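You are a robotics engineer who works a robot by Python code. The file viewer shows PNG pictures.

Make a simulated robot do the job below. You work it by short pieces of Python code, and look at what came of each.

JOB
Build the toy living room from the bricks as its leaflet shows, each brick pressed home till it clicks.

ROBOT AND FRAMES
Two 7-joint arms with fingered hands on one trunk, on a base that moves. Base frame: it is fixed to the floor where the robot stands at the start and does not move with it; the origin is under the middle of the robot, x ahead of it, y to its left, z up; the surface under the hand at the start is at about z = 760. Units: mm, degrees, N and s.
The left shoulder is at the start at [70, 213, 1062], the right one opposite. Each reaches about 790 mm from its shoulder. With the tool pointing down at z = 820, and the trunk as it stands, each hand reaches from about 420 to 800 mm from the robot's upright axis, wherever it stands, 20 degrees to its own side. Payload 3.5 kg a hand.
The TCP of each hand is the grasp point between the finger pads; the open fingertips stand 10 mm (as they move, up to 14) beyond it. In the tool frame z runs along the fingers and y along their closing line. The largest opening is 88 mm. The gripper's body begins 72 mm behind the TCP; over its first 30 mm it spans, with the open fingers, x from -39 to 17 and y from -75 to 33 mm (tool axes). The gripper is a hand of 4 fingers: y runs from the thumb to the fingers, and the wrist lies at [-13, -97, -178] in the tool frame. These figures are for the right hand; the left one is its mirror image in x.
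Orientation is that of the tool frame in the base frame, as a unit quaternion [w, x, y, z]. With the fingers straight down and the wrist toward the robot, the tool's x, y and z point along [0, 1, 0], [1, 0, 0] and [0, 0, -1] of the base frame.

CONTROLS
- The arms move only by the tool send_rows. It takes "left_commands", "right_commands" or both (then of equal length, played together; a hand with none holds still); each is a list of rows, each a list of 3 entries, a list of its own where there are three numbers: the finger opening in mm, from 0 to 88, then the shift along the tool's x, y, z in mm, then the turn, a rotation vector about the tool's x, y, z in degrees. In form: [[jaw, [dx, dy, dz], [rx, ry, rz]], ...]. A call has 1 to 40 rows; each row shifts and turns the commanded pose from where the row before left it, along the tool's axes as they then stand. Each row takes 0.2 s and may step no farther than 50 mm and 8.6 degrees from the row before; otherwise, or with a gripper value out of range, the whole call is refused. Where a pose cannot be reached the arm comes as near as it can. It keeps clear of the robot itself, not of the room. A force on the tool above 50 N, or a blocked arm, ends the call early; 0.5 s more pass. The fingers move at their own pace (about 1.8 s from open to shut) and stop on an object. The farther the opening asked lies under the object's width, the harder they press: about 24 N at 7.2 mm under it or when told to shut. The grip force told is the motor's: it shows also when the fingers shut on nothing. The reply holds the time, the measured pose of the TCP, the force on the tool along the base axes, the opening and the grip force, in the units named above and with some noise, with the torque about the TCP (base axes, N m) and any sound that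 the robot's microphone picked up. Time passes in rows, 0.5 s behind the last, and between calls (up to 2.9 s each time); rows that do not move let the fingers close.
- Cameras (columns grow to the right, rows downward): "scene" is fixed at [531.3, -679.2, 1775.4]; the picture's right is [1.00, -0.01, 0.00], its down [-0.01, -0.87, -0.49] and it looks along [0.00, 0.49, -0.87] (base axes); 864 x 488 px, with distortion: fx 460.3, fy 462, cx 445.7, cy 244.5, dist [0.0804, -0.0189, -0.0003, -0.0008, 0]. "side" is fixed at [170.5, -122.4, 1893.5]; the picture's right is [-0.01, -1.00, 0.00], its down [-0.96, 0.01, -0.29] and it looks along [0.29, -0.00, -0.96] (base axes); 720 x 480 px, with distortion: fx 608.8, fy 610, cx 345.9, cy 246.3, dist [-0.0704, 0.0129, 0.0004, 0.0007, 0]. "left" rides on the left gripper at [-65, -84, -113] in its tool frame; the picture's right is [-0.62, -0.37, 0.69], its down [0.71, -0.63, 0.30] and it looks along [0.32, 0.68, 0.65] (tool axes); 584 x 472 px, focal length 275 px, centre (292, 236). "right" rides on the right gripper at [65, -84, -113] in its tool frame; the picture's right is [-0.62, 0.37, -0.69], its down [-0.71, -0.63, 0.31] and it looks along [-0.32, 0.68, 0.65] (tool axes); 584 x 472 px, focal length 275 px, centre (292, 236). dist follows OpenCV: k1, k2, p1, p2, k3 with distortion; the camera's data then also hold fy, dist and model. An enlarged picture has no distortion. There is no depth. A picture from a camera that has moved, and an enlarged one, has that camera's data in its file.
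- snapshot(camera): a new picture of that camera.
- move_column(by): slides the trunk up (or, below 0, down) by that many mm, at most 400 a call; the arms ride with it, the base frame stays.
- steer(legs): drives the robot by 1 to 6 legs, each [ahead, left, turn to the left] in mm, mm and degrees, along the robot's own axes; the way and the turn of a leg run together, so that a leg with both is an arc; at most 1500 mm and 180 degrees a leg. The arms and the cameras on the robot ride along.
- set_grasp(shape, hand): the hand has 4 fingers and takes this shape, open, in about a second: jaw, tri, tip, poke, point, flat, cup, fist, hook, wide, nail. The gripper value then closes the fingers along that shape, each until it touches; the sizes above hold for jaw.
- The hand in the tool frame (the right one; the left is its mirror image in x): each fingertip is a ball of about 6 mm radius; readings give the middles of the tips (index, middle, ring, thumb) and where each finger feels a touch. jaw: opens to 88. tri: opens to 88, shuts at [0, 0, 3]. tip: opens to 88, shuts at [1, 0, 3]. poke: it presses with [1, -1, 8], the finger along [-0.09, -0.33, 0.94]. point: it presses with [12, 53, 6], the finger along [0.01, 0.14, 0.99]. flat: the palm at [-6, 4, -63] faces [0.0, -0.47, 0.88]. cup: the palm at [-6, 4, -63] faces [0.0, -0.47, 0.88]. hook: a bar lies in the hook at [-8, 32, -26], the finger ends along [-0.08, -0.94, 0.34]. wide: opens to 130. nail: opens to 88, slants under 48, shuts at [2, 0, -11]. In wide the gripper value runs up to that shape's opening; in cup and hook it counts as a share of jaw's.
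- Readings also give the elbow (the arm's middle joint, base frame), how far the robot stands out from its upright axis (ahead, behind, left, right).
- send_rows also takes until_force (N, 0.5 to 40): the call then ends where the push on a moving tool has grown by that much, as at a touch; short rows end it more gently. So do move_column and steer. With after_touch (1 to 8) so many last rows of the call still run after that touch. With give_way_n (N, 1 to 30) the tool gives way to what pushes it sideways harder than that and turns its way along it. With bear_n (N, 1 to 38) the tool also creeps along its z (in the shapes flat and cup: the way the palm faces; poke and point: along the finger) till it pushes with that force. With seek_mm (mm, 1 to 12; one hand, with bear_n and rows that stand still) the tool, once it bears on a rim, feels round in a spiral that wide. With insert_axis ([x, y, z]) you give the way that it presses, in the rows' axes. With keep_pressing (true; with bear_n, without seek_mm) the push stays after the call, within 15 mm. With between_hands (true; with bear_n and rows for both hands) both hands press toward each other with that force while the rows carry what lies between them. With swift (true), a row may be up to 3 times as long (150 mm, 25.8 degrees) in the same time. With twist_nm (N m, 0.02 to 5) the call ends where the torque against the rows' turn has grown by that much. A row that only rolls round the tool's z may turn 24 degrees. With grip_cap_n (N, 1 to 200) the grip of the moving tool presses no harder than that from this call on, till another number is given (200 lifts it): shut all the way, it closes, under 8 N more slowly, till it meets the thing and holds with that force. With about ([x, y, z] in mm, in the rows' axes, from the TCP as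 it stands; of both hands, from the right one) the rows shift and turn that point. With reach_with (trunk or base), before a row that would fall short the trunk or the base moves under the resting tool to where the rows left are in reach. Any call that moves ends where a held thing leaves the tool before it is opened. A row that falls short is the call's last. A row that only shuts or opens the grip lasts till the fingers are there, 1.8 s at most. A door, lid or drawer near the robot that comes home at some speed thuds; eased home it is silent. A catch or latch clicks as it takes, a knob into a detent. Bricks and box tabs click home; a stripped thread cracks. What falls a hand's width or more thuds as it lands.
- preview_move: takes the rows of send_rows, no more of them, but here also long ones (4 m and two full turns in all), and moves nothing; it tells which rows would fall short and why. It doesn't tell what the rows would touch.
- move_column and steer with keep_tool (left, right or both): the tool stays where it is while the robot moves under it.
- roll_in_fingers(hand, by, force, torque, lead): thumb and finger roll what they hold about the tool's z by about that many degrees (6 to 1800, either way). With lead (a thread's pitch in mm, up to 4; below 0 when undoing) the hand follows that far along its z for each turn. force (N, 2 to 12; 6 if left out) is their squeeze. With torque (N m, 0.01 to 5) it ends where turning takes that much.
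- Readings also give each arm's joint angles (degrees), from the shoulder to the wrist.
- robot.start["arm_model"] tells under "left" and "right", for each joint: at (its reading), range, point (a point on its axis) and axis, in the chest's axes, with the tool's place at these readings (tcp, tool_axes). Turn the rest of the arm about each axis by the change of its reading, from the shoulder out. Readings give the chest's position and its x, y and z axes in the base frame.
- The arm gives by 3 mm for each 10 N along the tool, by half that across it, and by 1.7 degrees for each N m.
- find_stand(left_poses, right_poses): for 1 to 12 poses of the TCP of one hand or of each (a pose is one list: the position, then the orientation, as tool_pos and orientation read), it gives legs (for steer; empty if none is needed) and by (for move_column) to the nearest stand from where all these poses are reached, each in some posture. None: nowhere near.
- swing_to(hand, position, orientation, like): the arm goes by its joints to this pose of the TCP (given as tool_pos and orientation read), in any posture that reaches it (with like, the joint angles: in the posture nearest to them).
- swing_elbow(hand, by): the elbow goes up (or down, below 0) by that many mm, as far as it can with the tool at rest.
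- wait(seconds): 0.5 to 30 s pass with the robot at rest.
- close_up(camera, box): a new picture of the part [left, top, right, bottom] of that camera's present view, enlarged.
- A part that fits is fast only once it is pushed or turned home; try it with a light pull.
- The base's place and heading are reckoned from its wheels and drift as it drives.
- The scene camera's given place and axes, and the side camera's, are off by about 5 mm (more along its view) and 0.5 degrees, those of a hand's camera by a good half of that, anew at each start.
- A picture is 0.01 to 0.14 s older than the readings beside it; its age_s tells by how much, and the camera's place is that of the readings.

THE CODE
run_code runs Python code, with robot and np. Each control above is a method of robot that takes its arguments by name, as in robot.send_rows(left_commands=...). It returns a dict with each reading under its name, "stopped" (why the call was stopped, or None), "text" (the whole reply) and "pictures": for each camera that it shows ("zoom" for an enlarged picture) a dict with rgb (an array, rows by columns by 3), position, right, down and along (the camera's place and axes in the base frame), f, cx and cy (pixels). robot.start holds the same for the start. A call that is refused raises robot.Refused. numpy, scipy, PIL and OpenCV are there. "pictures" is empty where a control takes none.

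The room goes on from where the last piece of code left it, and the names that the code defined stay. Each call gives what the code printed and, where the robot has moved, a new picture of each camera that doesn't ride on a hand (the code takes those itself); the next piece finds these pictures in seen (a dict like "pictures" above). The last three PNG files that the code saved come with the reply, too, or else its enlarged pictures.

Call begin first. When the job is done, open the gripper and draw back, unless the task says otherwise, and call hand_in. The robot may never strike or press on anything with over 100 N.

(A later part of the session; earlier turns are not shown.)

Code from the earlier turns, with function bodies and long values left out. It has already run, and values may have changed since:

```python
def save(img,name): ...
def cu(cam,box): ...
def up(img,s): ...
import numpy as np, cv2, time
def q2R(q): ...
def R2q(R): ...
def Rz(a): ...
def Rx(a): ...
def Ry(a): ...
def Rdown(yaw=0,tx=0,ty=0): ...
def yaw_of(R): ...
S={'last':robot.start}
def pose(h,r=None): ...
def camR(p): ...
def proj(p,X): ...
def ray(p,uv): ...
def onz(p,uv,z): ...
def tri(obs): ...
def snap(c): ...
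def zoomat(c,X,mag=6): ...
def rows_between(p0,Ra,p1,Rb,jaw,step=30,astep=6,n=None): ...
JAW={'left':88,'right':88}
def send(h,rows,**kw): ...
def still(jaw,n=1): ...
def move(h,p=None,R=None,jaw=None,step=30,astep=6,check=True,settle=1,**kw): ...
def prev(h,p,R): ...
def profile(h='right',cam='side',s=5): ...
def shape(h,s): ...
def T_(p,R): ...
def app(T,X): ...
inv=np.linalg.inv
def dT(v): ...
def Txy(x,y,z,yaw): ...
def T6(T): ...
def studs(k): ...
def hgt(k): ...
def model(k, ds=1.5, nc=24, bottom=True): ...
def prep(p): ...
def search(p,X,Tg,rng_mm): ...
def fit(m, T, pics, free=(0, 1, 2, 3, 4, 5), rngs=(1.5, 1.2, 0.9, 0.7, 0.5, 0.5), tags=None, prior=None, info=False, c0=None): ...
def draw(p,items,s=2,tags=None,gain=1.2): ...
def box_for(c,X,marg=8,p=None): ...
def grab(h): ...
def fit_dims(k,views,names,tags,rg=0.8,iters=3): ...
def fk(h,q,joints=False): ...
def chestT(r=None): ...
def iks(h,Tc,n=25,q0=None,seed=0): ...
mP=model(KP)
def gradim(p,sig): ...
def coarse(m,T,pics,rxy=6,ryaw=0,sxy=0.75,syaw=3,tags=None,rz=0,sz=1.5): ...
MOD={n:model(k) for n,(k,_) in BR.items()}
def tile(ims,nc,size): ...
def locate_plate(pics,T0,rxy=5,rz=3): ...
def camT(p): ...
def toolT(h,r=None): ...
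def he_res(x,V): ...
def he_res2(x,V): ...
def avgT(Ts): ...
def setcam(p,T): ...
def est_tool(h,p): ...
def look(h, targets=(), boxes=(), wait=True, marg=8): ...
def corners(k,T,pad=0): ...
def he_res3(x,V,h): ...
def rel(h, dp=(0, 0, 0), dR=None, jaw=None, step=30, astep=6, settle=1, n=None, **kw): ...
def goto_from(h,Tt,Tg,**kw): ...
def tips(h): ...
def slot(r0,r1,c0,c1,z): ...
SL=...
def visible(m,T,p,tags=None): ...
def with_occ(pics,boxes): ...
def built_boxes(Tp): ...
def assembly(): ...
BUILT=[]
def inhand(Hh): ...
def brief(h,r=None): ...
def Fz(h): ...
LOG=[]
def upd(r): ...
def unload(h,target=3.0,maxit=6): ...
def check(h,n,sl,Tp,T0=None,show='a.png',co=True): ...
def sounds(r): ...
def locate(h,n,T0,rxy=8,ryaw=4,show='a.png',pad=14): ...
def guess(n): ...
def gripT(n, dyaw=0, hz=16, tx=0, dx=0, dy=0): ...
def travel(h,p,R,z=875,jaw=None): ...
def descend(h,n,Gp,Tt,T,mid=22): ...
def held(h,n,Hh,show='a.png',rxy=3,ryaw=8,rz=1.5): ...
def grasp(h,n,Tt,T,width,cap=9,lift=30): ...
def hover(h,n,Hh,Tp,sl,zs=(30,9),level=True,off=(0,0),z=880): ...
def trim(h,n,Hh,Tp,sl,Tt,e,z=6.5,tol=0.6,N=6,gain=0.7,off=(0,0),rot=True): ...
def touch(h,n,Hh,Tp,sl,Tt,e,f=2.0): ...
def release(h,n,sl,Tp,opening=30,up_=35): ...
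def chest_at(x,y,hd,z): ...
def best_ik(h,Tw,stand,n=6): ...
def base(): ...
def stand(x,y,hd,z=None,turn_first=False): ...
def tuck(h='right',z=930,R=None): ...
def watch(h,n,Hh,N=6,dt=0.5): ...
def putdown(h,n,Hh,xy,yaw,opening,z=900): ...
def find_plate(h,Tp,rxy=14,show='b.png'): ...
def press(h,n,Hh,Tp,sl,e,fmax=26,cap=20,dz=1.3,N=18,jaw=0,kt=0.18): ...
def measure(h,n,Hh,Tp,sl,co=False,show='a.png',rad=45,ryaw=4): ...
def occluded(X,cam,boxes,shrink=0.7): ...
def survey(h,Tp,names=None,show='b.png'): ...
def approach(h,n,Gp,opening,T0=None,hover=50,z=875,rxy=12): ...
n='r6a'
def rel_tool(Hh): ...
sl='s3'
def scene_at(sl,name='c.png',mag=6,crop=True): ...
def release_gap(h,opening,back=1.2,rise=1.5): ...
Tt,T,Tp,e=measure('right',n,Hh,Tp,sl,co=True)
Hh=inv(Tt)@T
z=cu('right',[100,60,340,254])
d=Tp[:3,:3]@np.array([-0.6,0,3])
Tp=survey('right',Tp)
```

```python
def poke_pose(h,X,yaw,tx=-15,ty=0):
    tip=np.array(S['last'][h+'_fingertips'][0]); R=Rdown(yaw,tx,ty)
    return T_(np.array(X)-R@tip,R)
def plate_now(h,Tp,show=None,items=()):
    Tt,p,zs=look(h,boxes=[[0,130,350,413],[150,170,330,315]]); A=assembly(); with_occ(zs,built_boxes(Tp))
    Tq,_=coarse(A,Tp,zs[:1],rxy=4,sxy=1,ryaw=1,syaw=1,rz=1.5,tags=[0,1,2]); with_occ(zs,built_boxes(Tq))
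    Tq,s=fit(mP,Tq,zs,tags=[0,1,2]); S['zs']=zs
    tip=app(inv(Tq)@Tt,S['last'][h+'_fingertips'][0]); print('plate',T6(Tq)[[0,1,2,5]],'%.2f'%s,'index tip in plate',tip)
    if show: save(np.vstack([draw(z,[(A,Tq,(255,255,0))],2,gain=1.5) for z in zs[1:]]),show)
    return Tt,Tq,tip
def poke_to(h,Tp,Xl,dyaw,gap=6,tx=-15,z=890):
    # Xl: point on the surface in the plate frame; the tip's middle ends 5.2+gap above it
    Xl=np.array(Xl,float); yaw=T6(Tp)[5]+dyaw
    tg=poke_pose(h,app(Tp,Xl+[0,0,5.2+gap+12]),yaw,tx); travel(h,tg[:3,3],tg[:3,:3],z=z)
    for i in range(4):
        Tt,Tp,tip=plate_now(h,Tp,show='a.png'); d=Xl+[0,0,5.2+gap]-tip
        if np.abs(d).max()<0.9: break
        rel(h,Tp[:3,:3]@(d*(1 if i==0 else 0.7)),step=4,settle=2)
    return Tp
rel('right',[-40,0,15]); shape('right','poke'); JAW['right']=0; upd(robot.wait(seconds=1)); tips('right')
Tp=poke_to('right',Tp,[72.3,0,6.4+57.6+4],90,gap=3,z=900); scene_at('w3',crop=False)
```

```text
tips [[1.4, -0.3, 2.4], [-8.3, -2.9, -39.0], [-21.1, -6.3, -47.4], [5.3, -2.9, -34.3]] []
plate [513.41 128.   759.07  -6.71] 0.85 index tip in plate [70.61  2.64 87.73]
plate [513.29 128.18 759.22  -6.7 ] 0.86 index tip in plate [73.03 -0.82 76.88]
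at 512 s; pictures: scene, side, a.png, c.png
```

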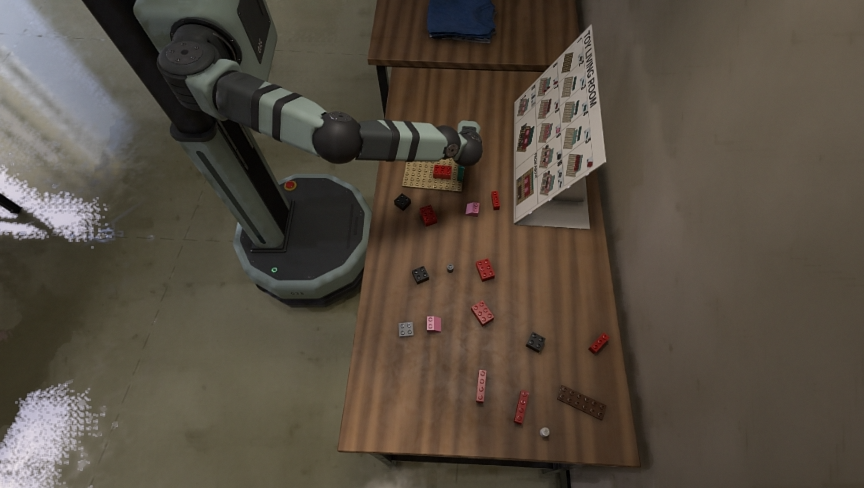

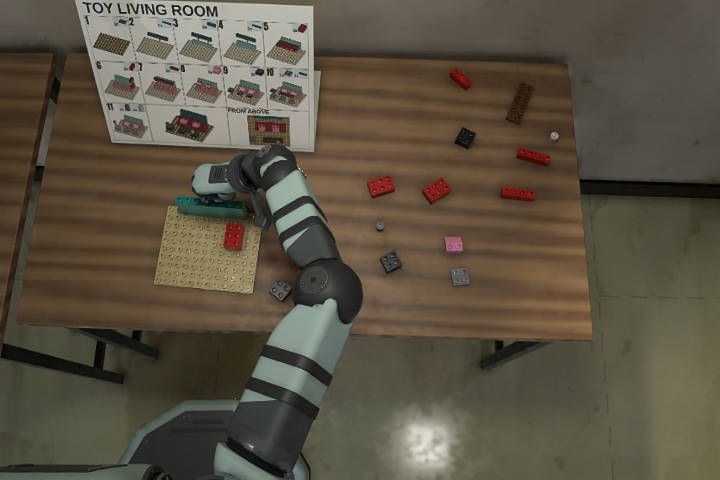

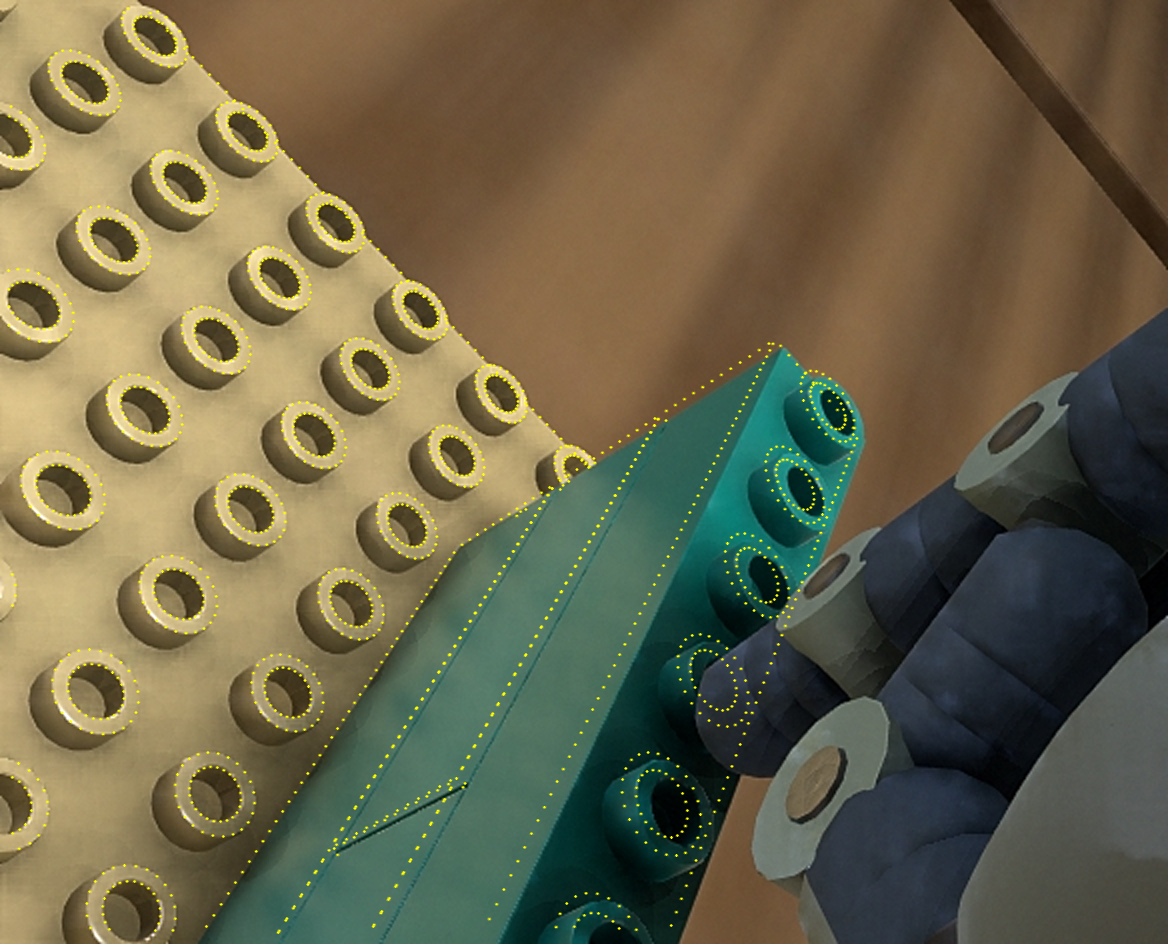

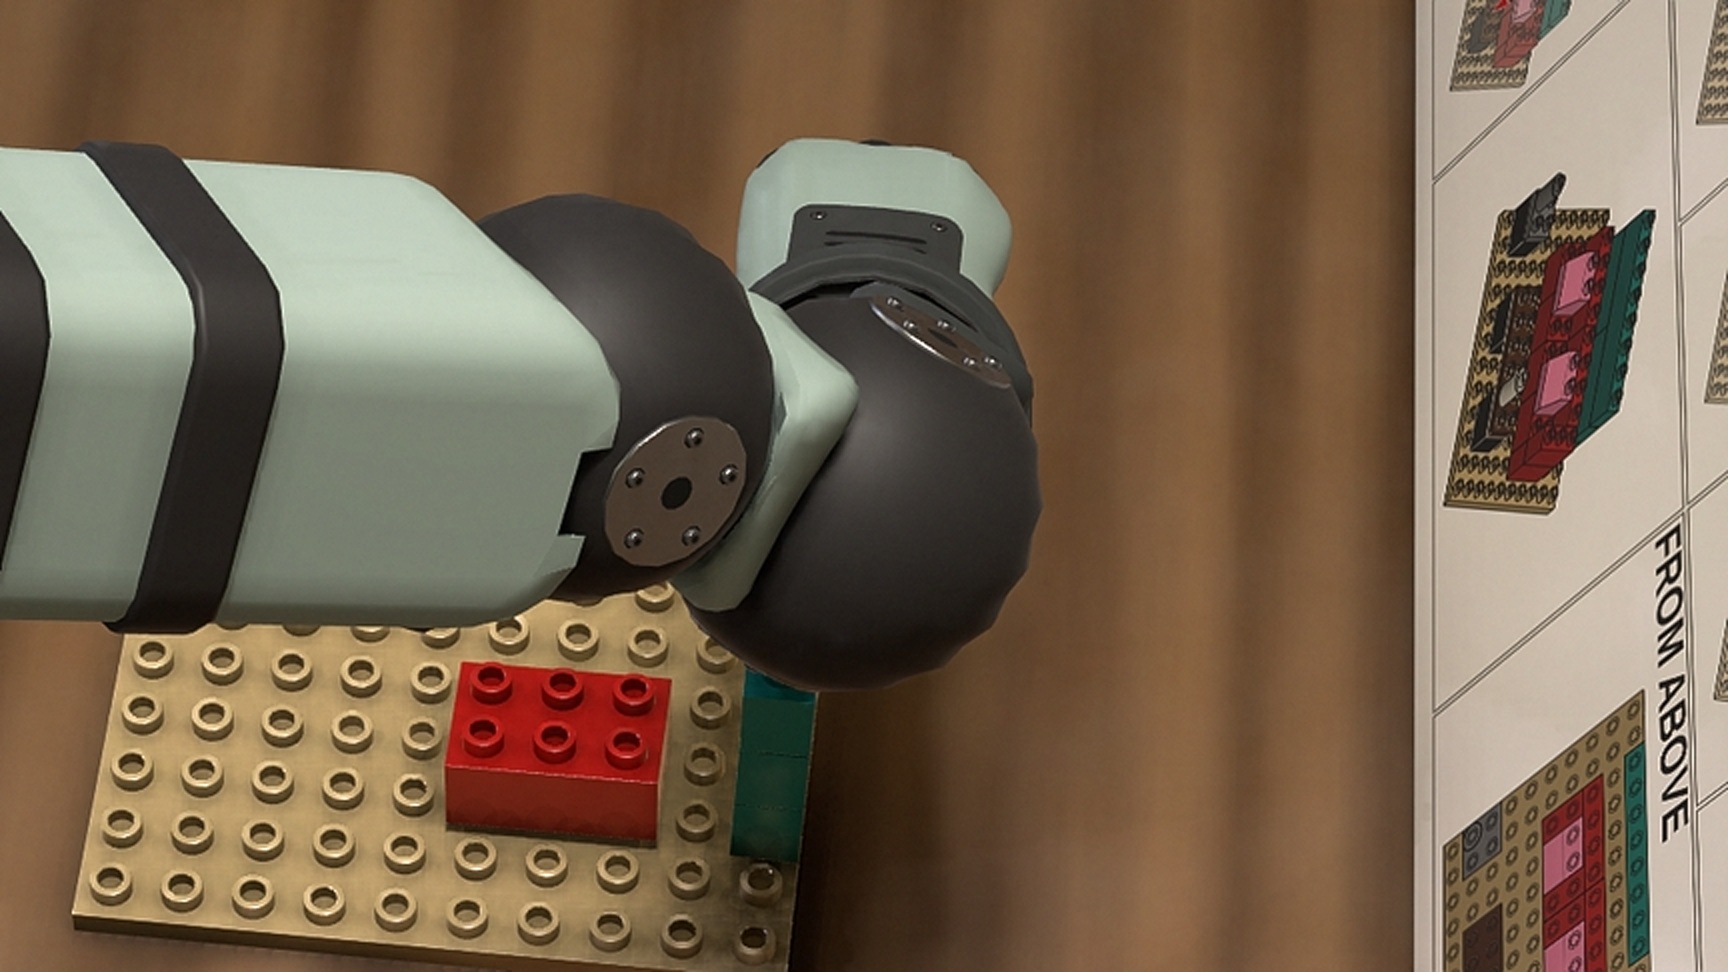

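```python
def poke_press(h,Tp,fmax=25,dz=1.5,N=16,track=None,bias=(0,0),more=0):
    n0=len(LOG)
    r=rel(h,[0,0,-12],step=0.6,until_force=2.5,settle=0); brief(h); tips(h)
    for i in range(N):
        F=Fz(h); want=Tp[:3,:3]@np.array([bias[0],bias[1],0])*F[2]; d=np.clip((F[:2]+want[:2])*0.12,-0.5,0.5)
        rel(h,[d[0],d[1],-dz],step=0.8,settle=2); brief(h)
        Tt,Tp,tip=plate_now(h,Tp,show='a.png')
        if track: track(Tp)
        if len(LOG)>n0:
            if more<=0: break
            more-=1
        if Fz(h)[2]>fmax: break
    return Tp,[l[1] for l in LOG[n0:]]
def tracker(n,sl):
    st={'T':SL[sl].copy()}
    def f(Tp):
        zs=S['zs']; bb=built_boxes(Tp); with_occ(zs,[b for b,(nn,s) in zip(bb,BUILT) if s!=sl])
        T,_=coarse(MOD[n],Tp@st['T'],zs[1:],rxy=2,sxy=0.5,rz=2.25,sz=0.75); T,s=fit(MOD[n],T,zs); st['T']=inv(Tp)@T; print('      ',sl,T6(inv(SL[sl])@st['T']),'%.2f'%s)
    return f
Tp,snd=poke_press('right',Tp,fmax=24,track=tracker('t8a','w3'),bias=(-0.03,0)); print(snd); tips('right')
```

```text
right [588.6 116.5 834.7] yaw 83.17 tilt [-15.07   0.09] F [-0.4, 1.0, 1.1] w 0.0 gf 0.1 STOP: stopped in row 12 (right hand): the force on the tool changed by as much as was asked; the 
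  tips [[2.0, 0.8, 2.7], [-8.3, -2.9, -39.0], [-21.1, -6.3, -47.4], [5.6, -2.7, -33.5]] ['right_touch: [[1.6, -1.0, 6.3], -, -, -]']
right [587.5 117.3 833.2] yaw 83.17 tilt [-15.21  -0.01] F [0.02, -0.22, 3.18] w 0.0 gf 0.0  
plate [513.38 127.66 758.86  -6.78] 0.86 index tip in plate [72.98 -1.79 71.43]
       w3 [1.44 0.41 0.04 0.04 0.34 0.17] 0.69
right [587.3 117.2 832.8] yaw 83.30 tilt [-15.19  -0.03] F [0.72, -0.53, 4.56] w 0.0 gf 0.0  
plate [513.34 127.5  758.91  -6.71] 0.86 index tip in plate [72.7  -1.96 71.09]
       w3 [1.4  0.4  0.05 0.02 0.29 0.14] 0.69
right [588.  116.5 833.3] yaw 83.40 tilt [-15.19   0.07] F [-0.89, 0.07, 6.06] w 0.0 gf 0.1  
plate [513.78 127.46 758.95  -6.64] 0.87 index tip in plate [73.25 -2.11 71.72]
       w3 [1.45 0.38 0.05 0.02 0.36 0.14] 0.68
right [589.2 117.8 833.7] yaw 83.19 tilt [-15.44  -0.12] F [0.07, -0.51, 8.14] w 0.0 gf 0.0  
plate [514.38 128.12 759.36  -6.75] 0.87 index tip in plate [73.   -1.97 71.61]
       w3 [1.38 0.36 0.06 0.03 0.32 0.14] 0.68
right [589.2 116.7 833.3] yaw 83.19 tilt [-15.44  -0.12] F [-1.75, -0.84, 10.09] w 0.0 gf 0.0  
plate [514.54 128.16 759.72  -6.8 ] 0.86 index tip in plate [73.34 -2.13 70.51]
       w3 [1.49 0.36 0.04 0.03 0.64 0.15] 0.69
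right [589.2 116.5 833. ] yaw 83.20 tilt [-15.56  -0.23] F [-1.44, -2.6, 12.92] w 0.0 gf 0.0  
plate [514.59 128.03 759.69  -6.8 ] 0.86 index tip in plate [73.26 -1.95 70.38]
       w3 [1.44 0.35 0.05 0.   0.83 0.13] 0.67
right [589.4 116.2 832.9] yaw 83.20 tilt [-15.56  -0.23] F [-1.84, -3.29, 14.91] w 0.0 gf 0.0  
plate [514.07 127.94 758.98  -6.83] 0.86 index tip in plate [73.83 -1.35 70.71]
       w3 [ 0.87  0.17  0.14 -0.04  2.74  0.06] 0.68
right [588.7 117.  832.6] yaw 83.47 tilt [-15.69  -0.49] F [-1.91, -3.11, 17.69] w 0.0 gf 0.1  
  ** t=526.4 ['heard: click']
plate [514.01 128.07 759.39  -6.74] 0.86 index tip in plate [72.92 -1.93 71.1 ]
       w3 [ 0.58  0.18  0.09 -0.04  2.27  0.09] 0.68
[['heard: click']]
  tips [[2.0, 1.1, 1.5], [-8.3, -2.9, -39.0], [-21.1, -6.3, -47.4], [5.6, -2.7, -33.5]] ['right_touch: [[1.7, 2.3, 5.2], -, -, -]']
at 526 s; pictures: scene, side, a.png
```

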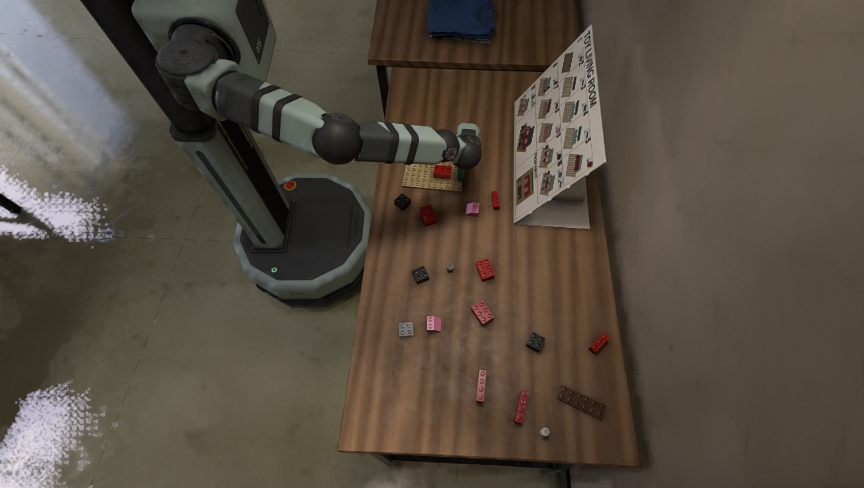

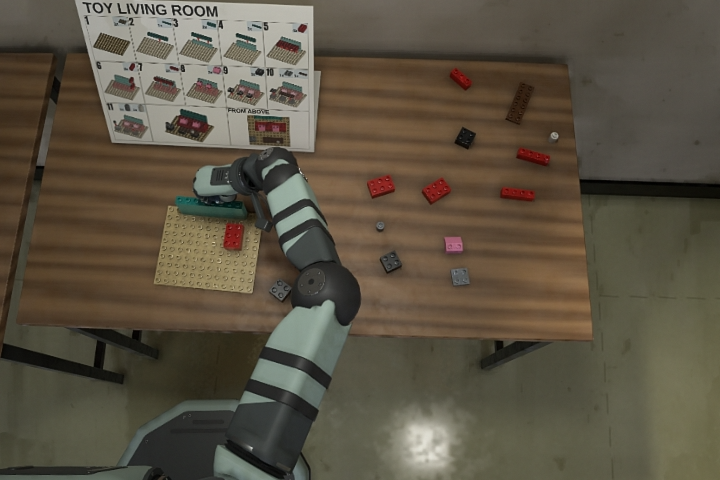

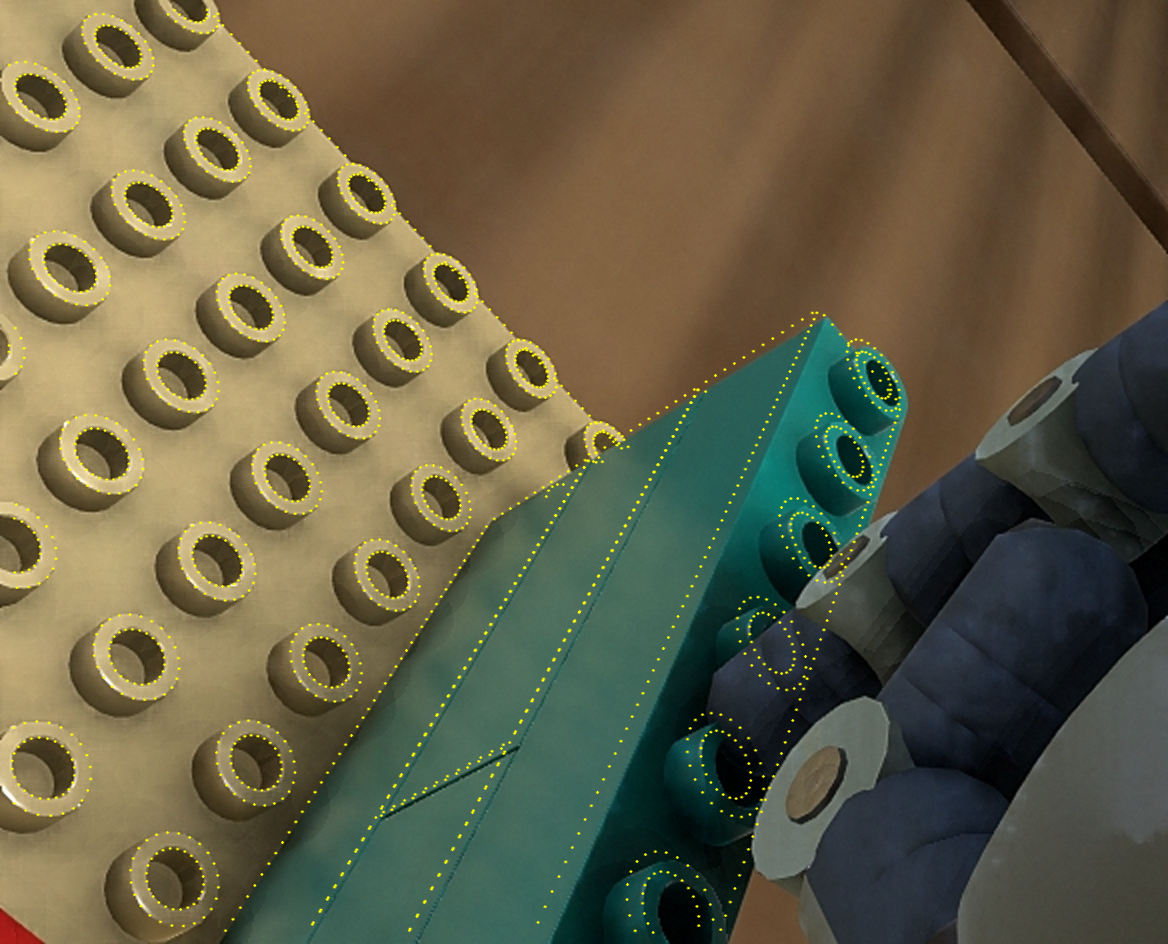

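```python
unload('right',target=1.0); rel('right',[0,0,12],step=3)
upd(robot.wait(seconds=1))
Tt,Tp,tip=plate_now('right',Tp,show='a.png'); tracker('t8a','w3')(Tp)
```

```text
right [586.9 116.4 832.4] yaw 83.28 tilt [-15.07   0.08] F [-0.14, 0.65, 2.03] w 0.0 gf 0.0  
plate [514.18 132.95 759.63  -7.49] 0.34 index tip in plate [72.59 -6.48 80.94]
       w3 [-0.21  2.09  0.07  0.13  1.02  0.15] 0.60
at 532 s; pictures: scene, side, a.png
```

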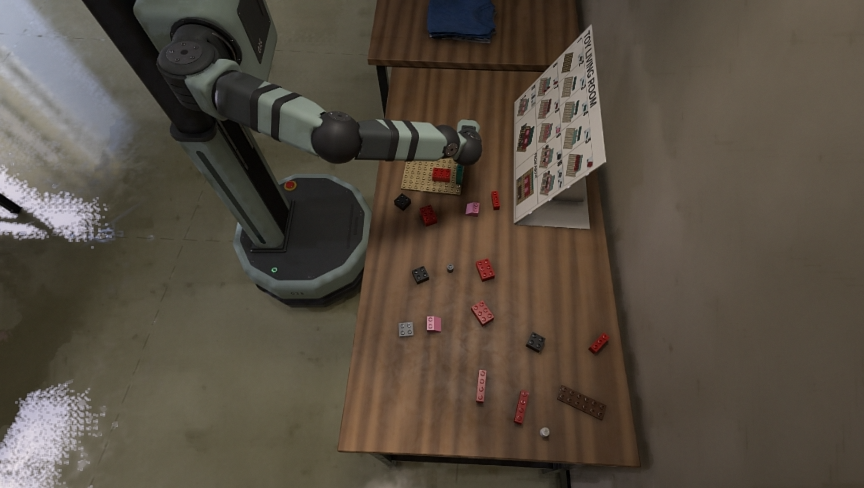

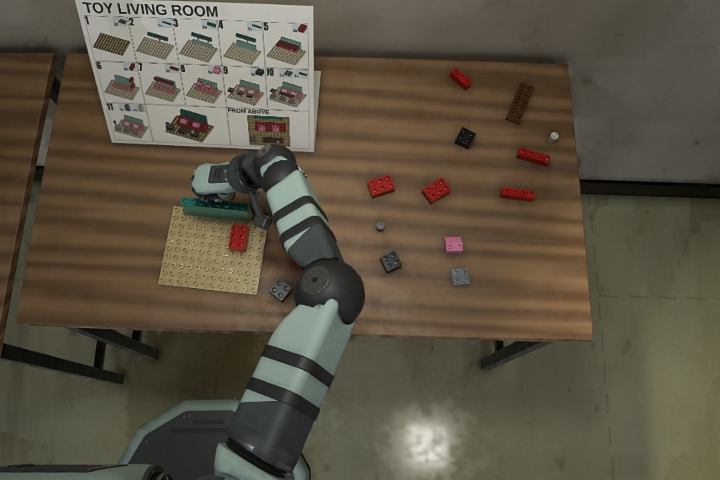

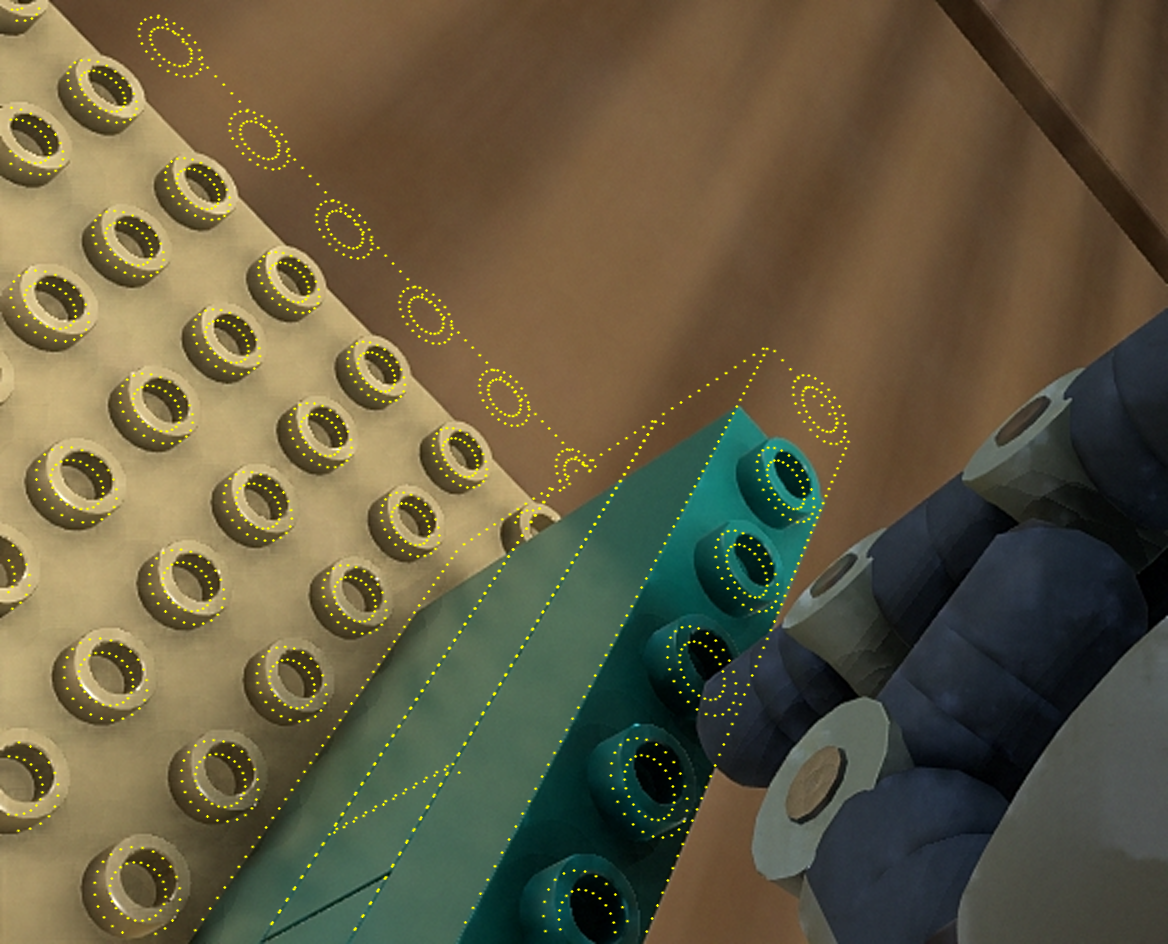

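```python
rel('right',[0,0,35],step=8)
Tp=find_plate('right',Txy(513.5,122,759.3,-7),rxy=12)
Tt,Tp,tip=plate_now('right',Tp,show='a.png'); tracker('t8a','w3')(Tp)
z=zoomat('side',Tp[:3,3],4); save(up(z['rgb'],2),'c.png')
```

```text
plate [511.53 118.53 759.57  -0.11   0.09  -7.52] moved [-1.97 -3.47 -0.52] 0.45 0.65
plate [511.51 118.66 759.56  -7.54] 0.84 index tip in plate [ 74.14   8.25 115.41]
       w3 [-0.12  0.42 -0.3   0.16  1.05  0.16] 0.78
at 535 s; pictures: scene, side, b.png, a.png, c.png
```

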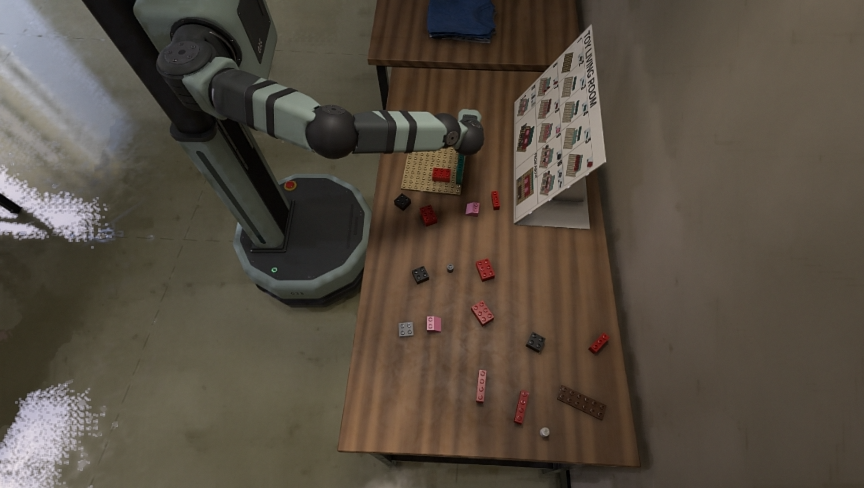

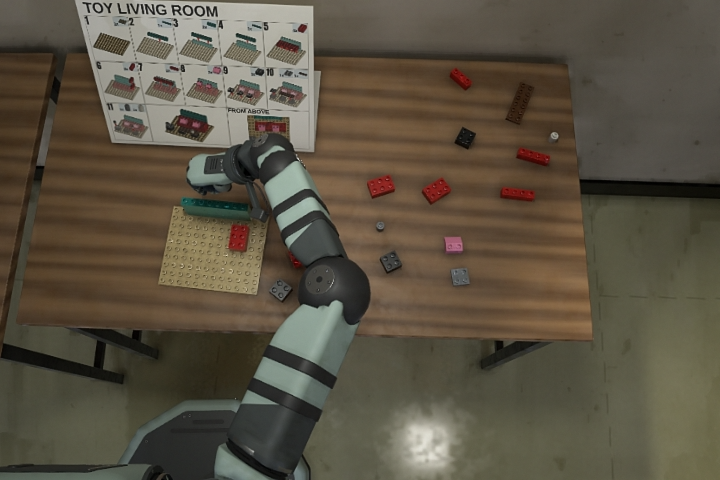

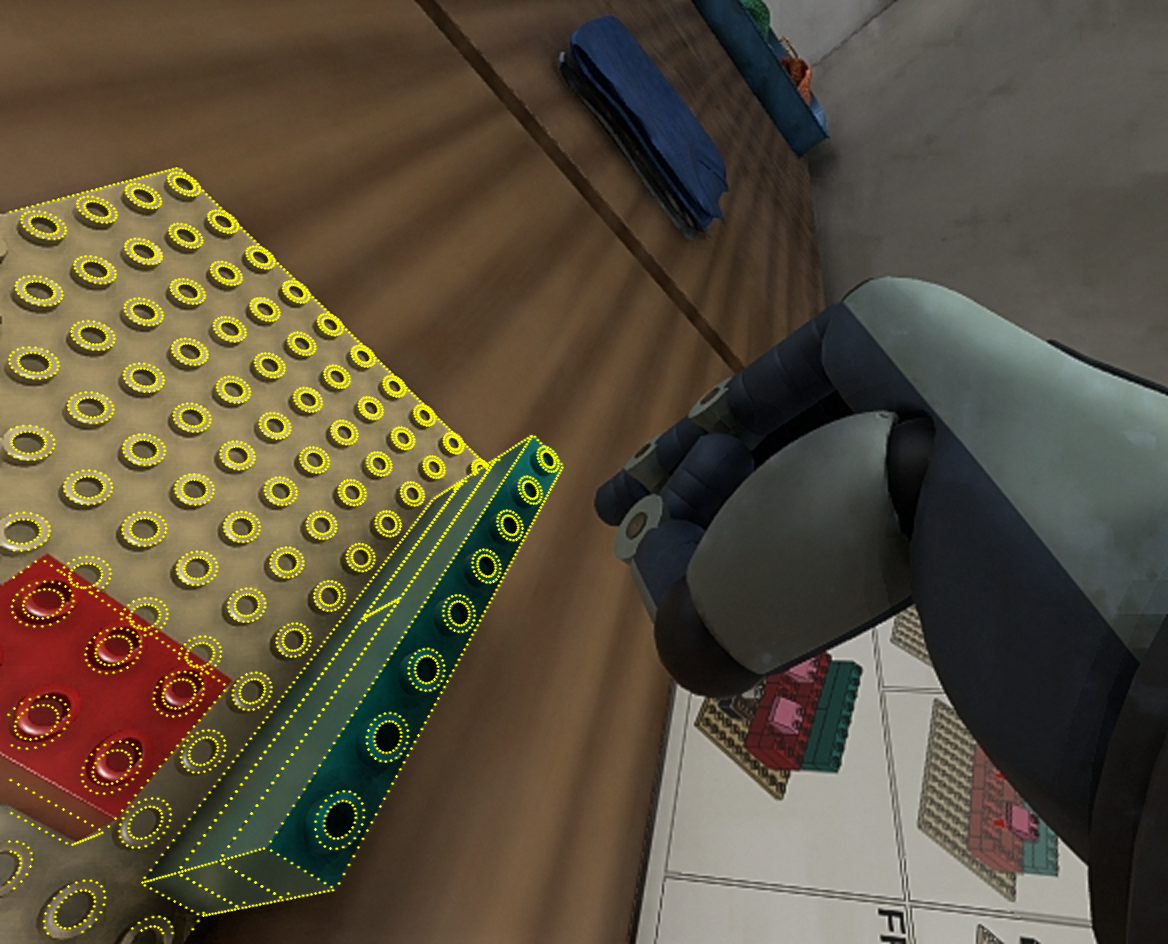

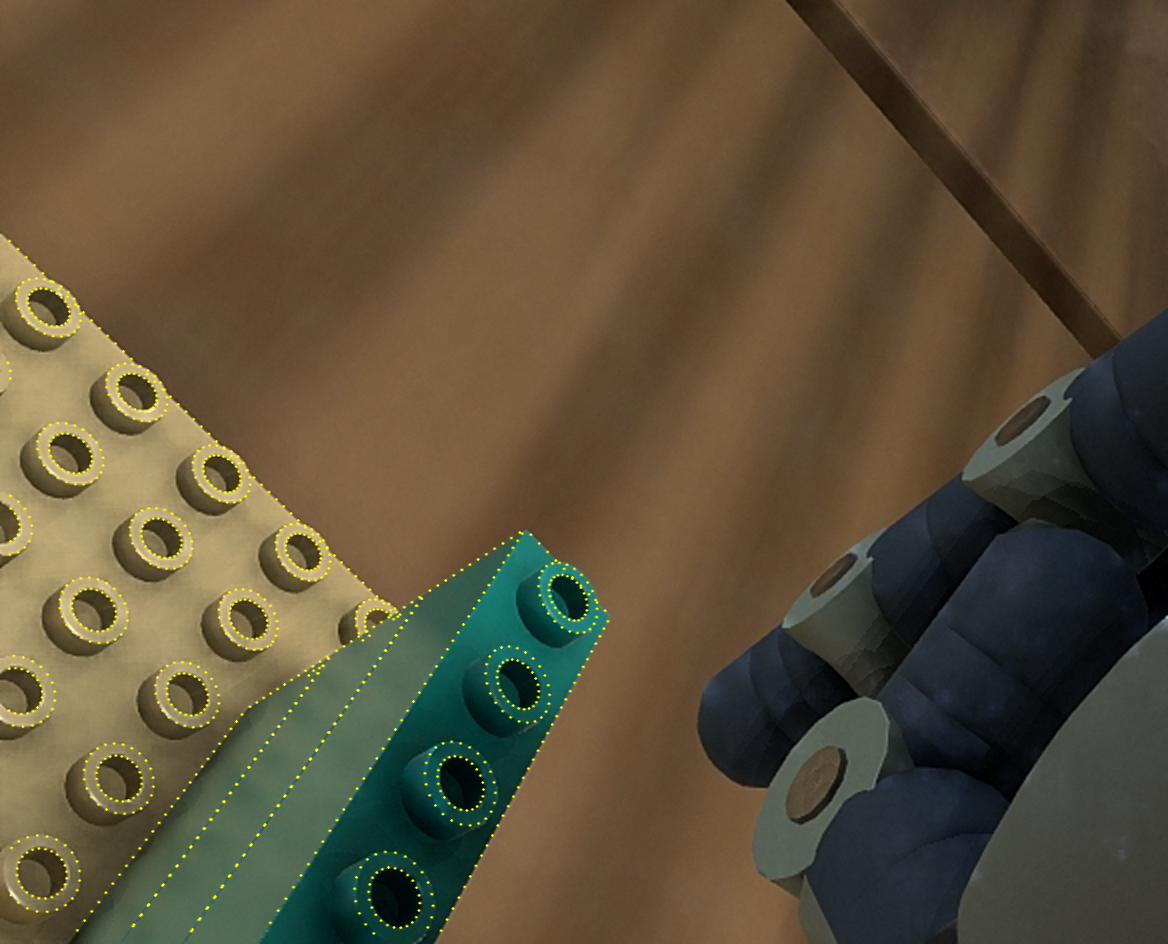

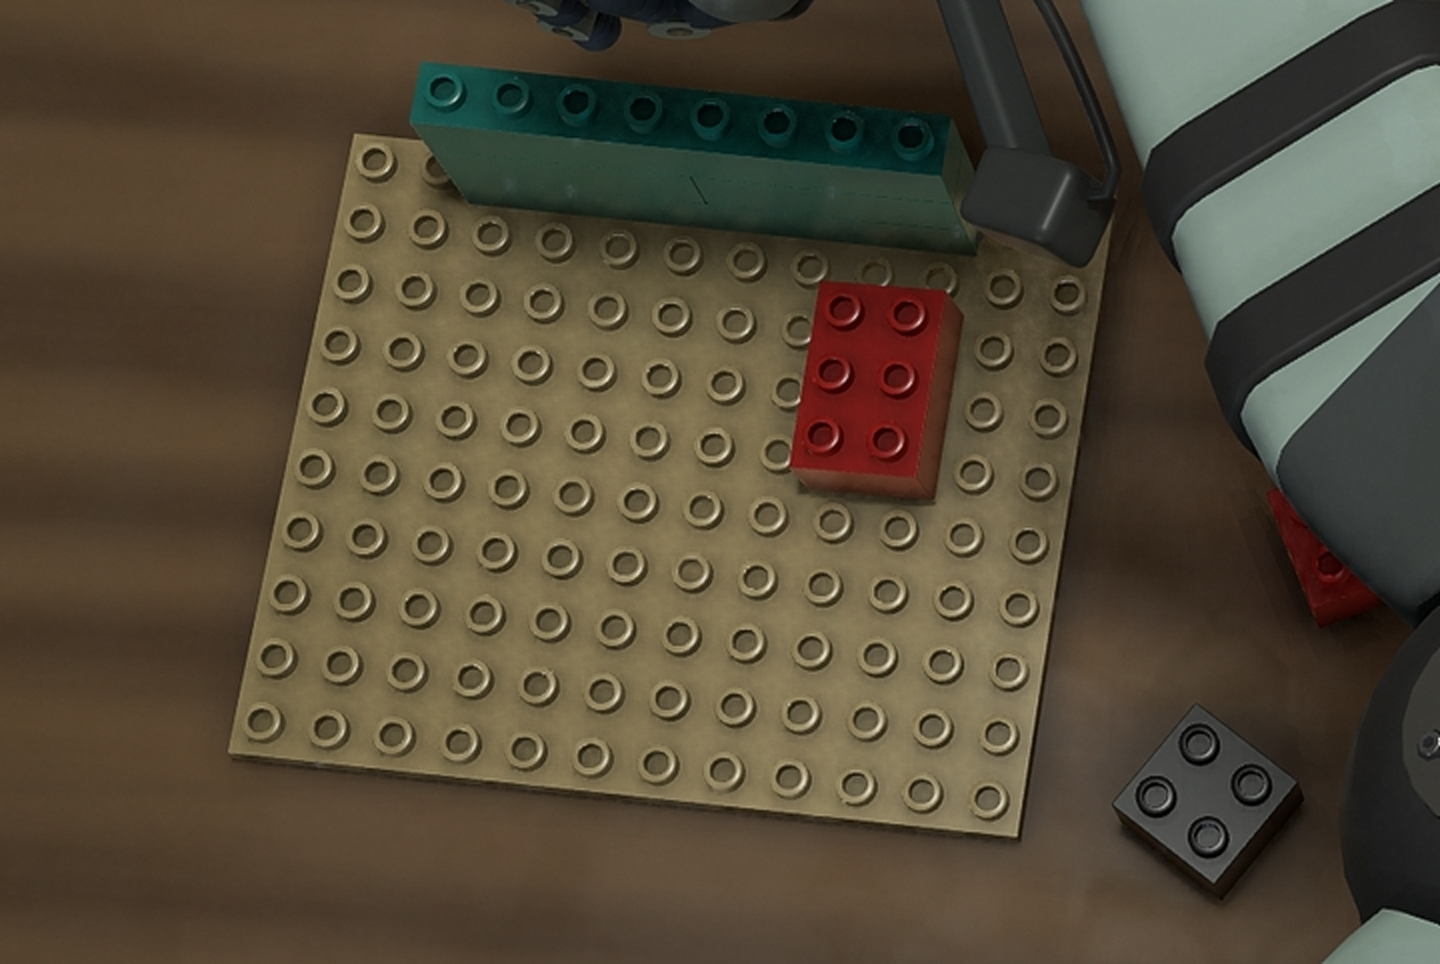

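```python
def plate_now(h,Tp,show=None,items=()):
    Tt,p,zs=look(h,boxes=[[0,130,350,413],[150,170,330,315]]); A=assembly(); with_occ(zs,built_boxes(Tp))
    Tq,_=coarse(A,Tp,zs[:1],rxy=4,sxy=1,ryaw=1,syaw=1,rz=1.5,tags=[0,1,2]); with_occ(zs,built_boxes(Tq))
    Tq,s=fit(mP,Tq,zs,tags=[0,1,2])
    if s<0.55:
        print('  weak plate fit %.2f, wide search'%s)
        Tq,_=coarse(A,Tp,zs[:1],rxy=14,sxy=1,ryaw=3,syaw=1,tags=[2,3,4]); with_occ(zs,built_boxes(Tq)); Tq,s=fit(mP,Tq,zs,rngs=(2,1.5,1.2,0.9,0.7,0.5,0.5),tags=[0,1,2])
    S['zs']=zs
    tip=app(inv(Tq)@Tt,S['last'][h+'_fingertips'][0]); print('plate',T6(Tq)[[0,1,2,5]],'%.2f'%s,'index tip in plate',tip)
    if show: save(np.vstack([draw(z,[(A,Tq,(255,255,0))],2,gain=1.5) for z in zs[1:]]),show)
    return Tt,Tq,tip
Tp=poke_to('right',Tp,app(SL['s3'],[0,-6,19.2+4+2.6]),90,gap=3,z=880)
Tp,snd=poke_press('right',Tp,fmax=24,track=tracker('r6a','s3')); print(snd); tips('right')
```

```text
plate [512.32 118.81 759.05  -7.56] 0.78 index tip in plate [ 25.4  -53.99  52.1 ]
plate [512.86 118.07 759.52  -7.48] 0.77 index tip in plate [ 24.22 -55.1   40.97]
plate [511.74 118.19 760.2   -7.57] 0.77 index tip in plate [ 24.15 -54.75  40.27]
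right [531.7  61.8 799.4] yaw 82.22 tilt [-15.08   0.22] F [0.6, 0.4, 0.2] w 0.0 gf 0.2 STOP: stopped in row 7 (right hand): the force on the tool changed by as much as was asked; the  
  tips [[1.6, -0.7, 1.8], [-8.3, -2.9, -39.0], [-21.1, -6.3, -47.4], [5.6, -2.7, -33.5]] ['right_touch: [[2.0, -3.2, 7.3], -, -, -]']
right [531.1  62.1 799.4] yaw 82.22 tilt [-15.08   0.22] F [-0.35, 0.01, 2.95] w 0.0 gf 0.0  
plate [512.16 118.93 759.    -7.53] 0.77 index tip in plate [ 23.4  -53.31  37.17]
       s3 [ 0.12  0.09  1.87 -4.67 -0.73 -0.03] 0.55
right [530.8  60.9 798.9] yaw 82.22 tilt [-15.08   0.22] F [-0.93, -1.25, 3.67] w 0.0 gf 0.0  
plate [512.33 118.73 759.81  -7.5 ] 0.77 index tip in plate [ 24.26 -53.63  36.23]
       s3 [ 0.13  0.18  1.77 -4.68 -0.66 -0.09] 0.53
right [530.2  63.  799.7] yaw 82.38 tilt [-15.1   -0.15] F [0.42, 0.19, 6.35] w 0.0 gf 0.1  
plate [512.21 118.51 758.7   -7.49] 0.77 index tip in plate [ 23.99 -53.6   35.84]
       s3 [ 0.14  0.13  1.84 -4.63 -0.74 -0.01] 0.51
right [530.7  62.3 797.7] yaw 82.38 tilt [-15.21  -0.14] F [0.62, 0.43, 8.06] w 0.0 gf 0.0  
plate [512.2  118.5  758.77  -7.48] 0.77 index tip in plate [ 24.42 -52.59  34.26]
       s3 [ 0.18  0.26  1.77 -4.49 -0.78  0.06] 0.54
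right [531.3  61.  797.1] yaw 82.40 tilt [-15.22  -0.26] F [-0.23, 0.39, 9.41] w 0.0 gf 0.0  
plate [511.74 118.24 759.12  -7.54] 0.77 index tip in plate [ 24.82 -53.48  35.72]
       s3 [ 0.17  0.38  1.5  -3.95 -0.59 -0.01] 0.51
right [531.3  61.8 796.3] yaw 82.40 tilt [-15.33  -0.25] F [-0.17, -0.4, 8.28] w 0.0 gf 0.1  
plate [511.67 118.9  759.96  -7.51] 0.77 index tip in plate [ 24.3  -55.45  34.83]
       s3 [ 0.18  0.7   0.42  2.64 -0.48 -0.02] 0.56
right [531.4  61.8 796.3] yaw 82.40 tilt [-15.33  -0.25] F [-0.26, -0.36, 9.62] w 0.0 gf 0.0  
plate [511.74 118.9  759.93  -7.59] 0.77 index tip in plate [ 24.81 -54.68  34.23]
       s3 [ 0.15  0.68  0.4   2.69 -0.38 -0.12] 0.57
right [531.8  62.9 796.1] yaw 82.56 tilt [-15.47  -0.61] F [1.77, 3.11, 11.18] w 0.0 gf 0.1  
plate [510.25 115.58 760.2   -7.56] 0.77 index tip in plate [ 25.11 -55.52  34.47]
       s3 [ 0.12  0.47  0.6   3.35 -0.08 -0.1 ] 0.58
right [532.4  64.7 795.1] yaw 82.40 tilt [-15.45  -0.24] F [-1.85, 3.67, 14.3] w 0.0 gf 0.0  
plate [510.28 115.75 759.54  -7.57] 0.77 index tip in plate [ 25.74 -55.19  33.92]
       s3 [ 0.14  0.53  0.48  3.19 -0.03 -0.11] 0.57
right [532.5  64.5 794.9] yaw 82.53 tilt [-15.46  -0.37] F [-1.21, 2.79, 16.25] w 0.0 gf 0.0  
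plate [510.41 116.08 759.52  -7.52] 0.77 index tip in plate [ 24.56 -55.06  33.5 ]
       s3 [ 0.15  0.58  0.38  3.17  0.08 -0.1 ] 0.57
right [531.2  65.2 795.2] yaw 82.41 tilt [-15.45  -0.36] F [-1.6, 2.43, 18.0] w 0.0 gf 0.0  
plate [510.21 115.51 759.63  -7.58] 0.77 index tip in plate [ 25.4  -54.1   35.15]
       s3 [ 0.15  0.6   0.37  3.14  0.08 -0.09] 0.58
right [532.5  66.8 795.2] yaw 82.66 tilt [-15.46  -0.51] F [-0.28, 3.51, 21.48] w 0.0 gf 0.0  
plate [510.13 115.4  759.62  -7.53] 0.77 index tip in plate [ 25.27 -54.34  34.42]
       s3 [ 0.12  0.42  0.55  3.15 -0.   -0.13] 0.58
right [532.   67.3 795.8] yaw 82.68 tilt [-15.47  -0.62] F [-0.18, 2.84, 22.74] w 0.0 gf 0.1  
plate [509.32 115.36 759.51  -7.48] 0.78 index tip in plate [ 24.52 -55.24  35.03]
       s3 [ 0.13  0.56  0.45  3.15 -0.05 -0.03] 0.60
  ** t=565.5 ['heard: click']
right [530.6  66.8 793.6] yaw 82.68 tilt [-15.47  -0.62] F [-1.24, 2.59, 25.81] w 0.0 gf 0.0  ['heard: click']
plate [508.75 115.23 759.31  -7.53] 0.78 index tip in plate [ 24.63 -52.84  33.53]
       s3 [ 0.15  0.48 -0.29  0.39 -0.01 -0.12] 0.60
[['heard: click']]
  tips [[3.7, -7.1, -1.2], [-8.0, -3.7, -38.5], [-21.1, -6.3, -47.4], [5.6, -2.7, -33.5]] ['right_touch: [[3.0, -8.0, 1.8], -, -, -]']
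at 566 s; pictures: scene, side, a.png
```

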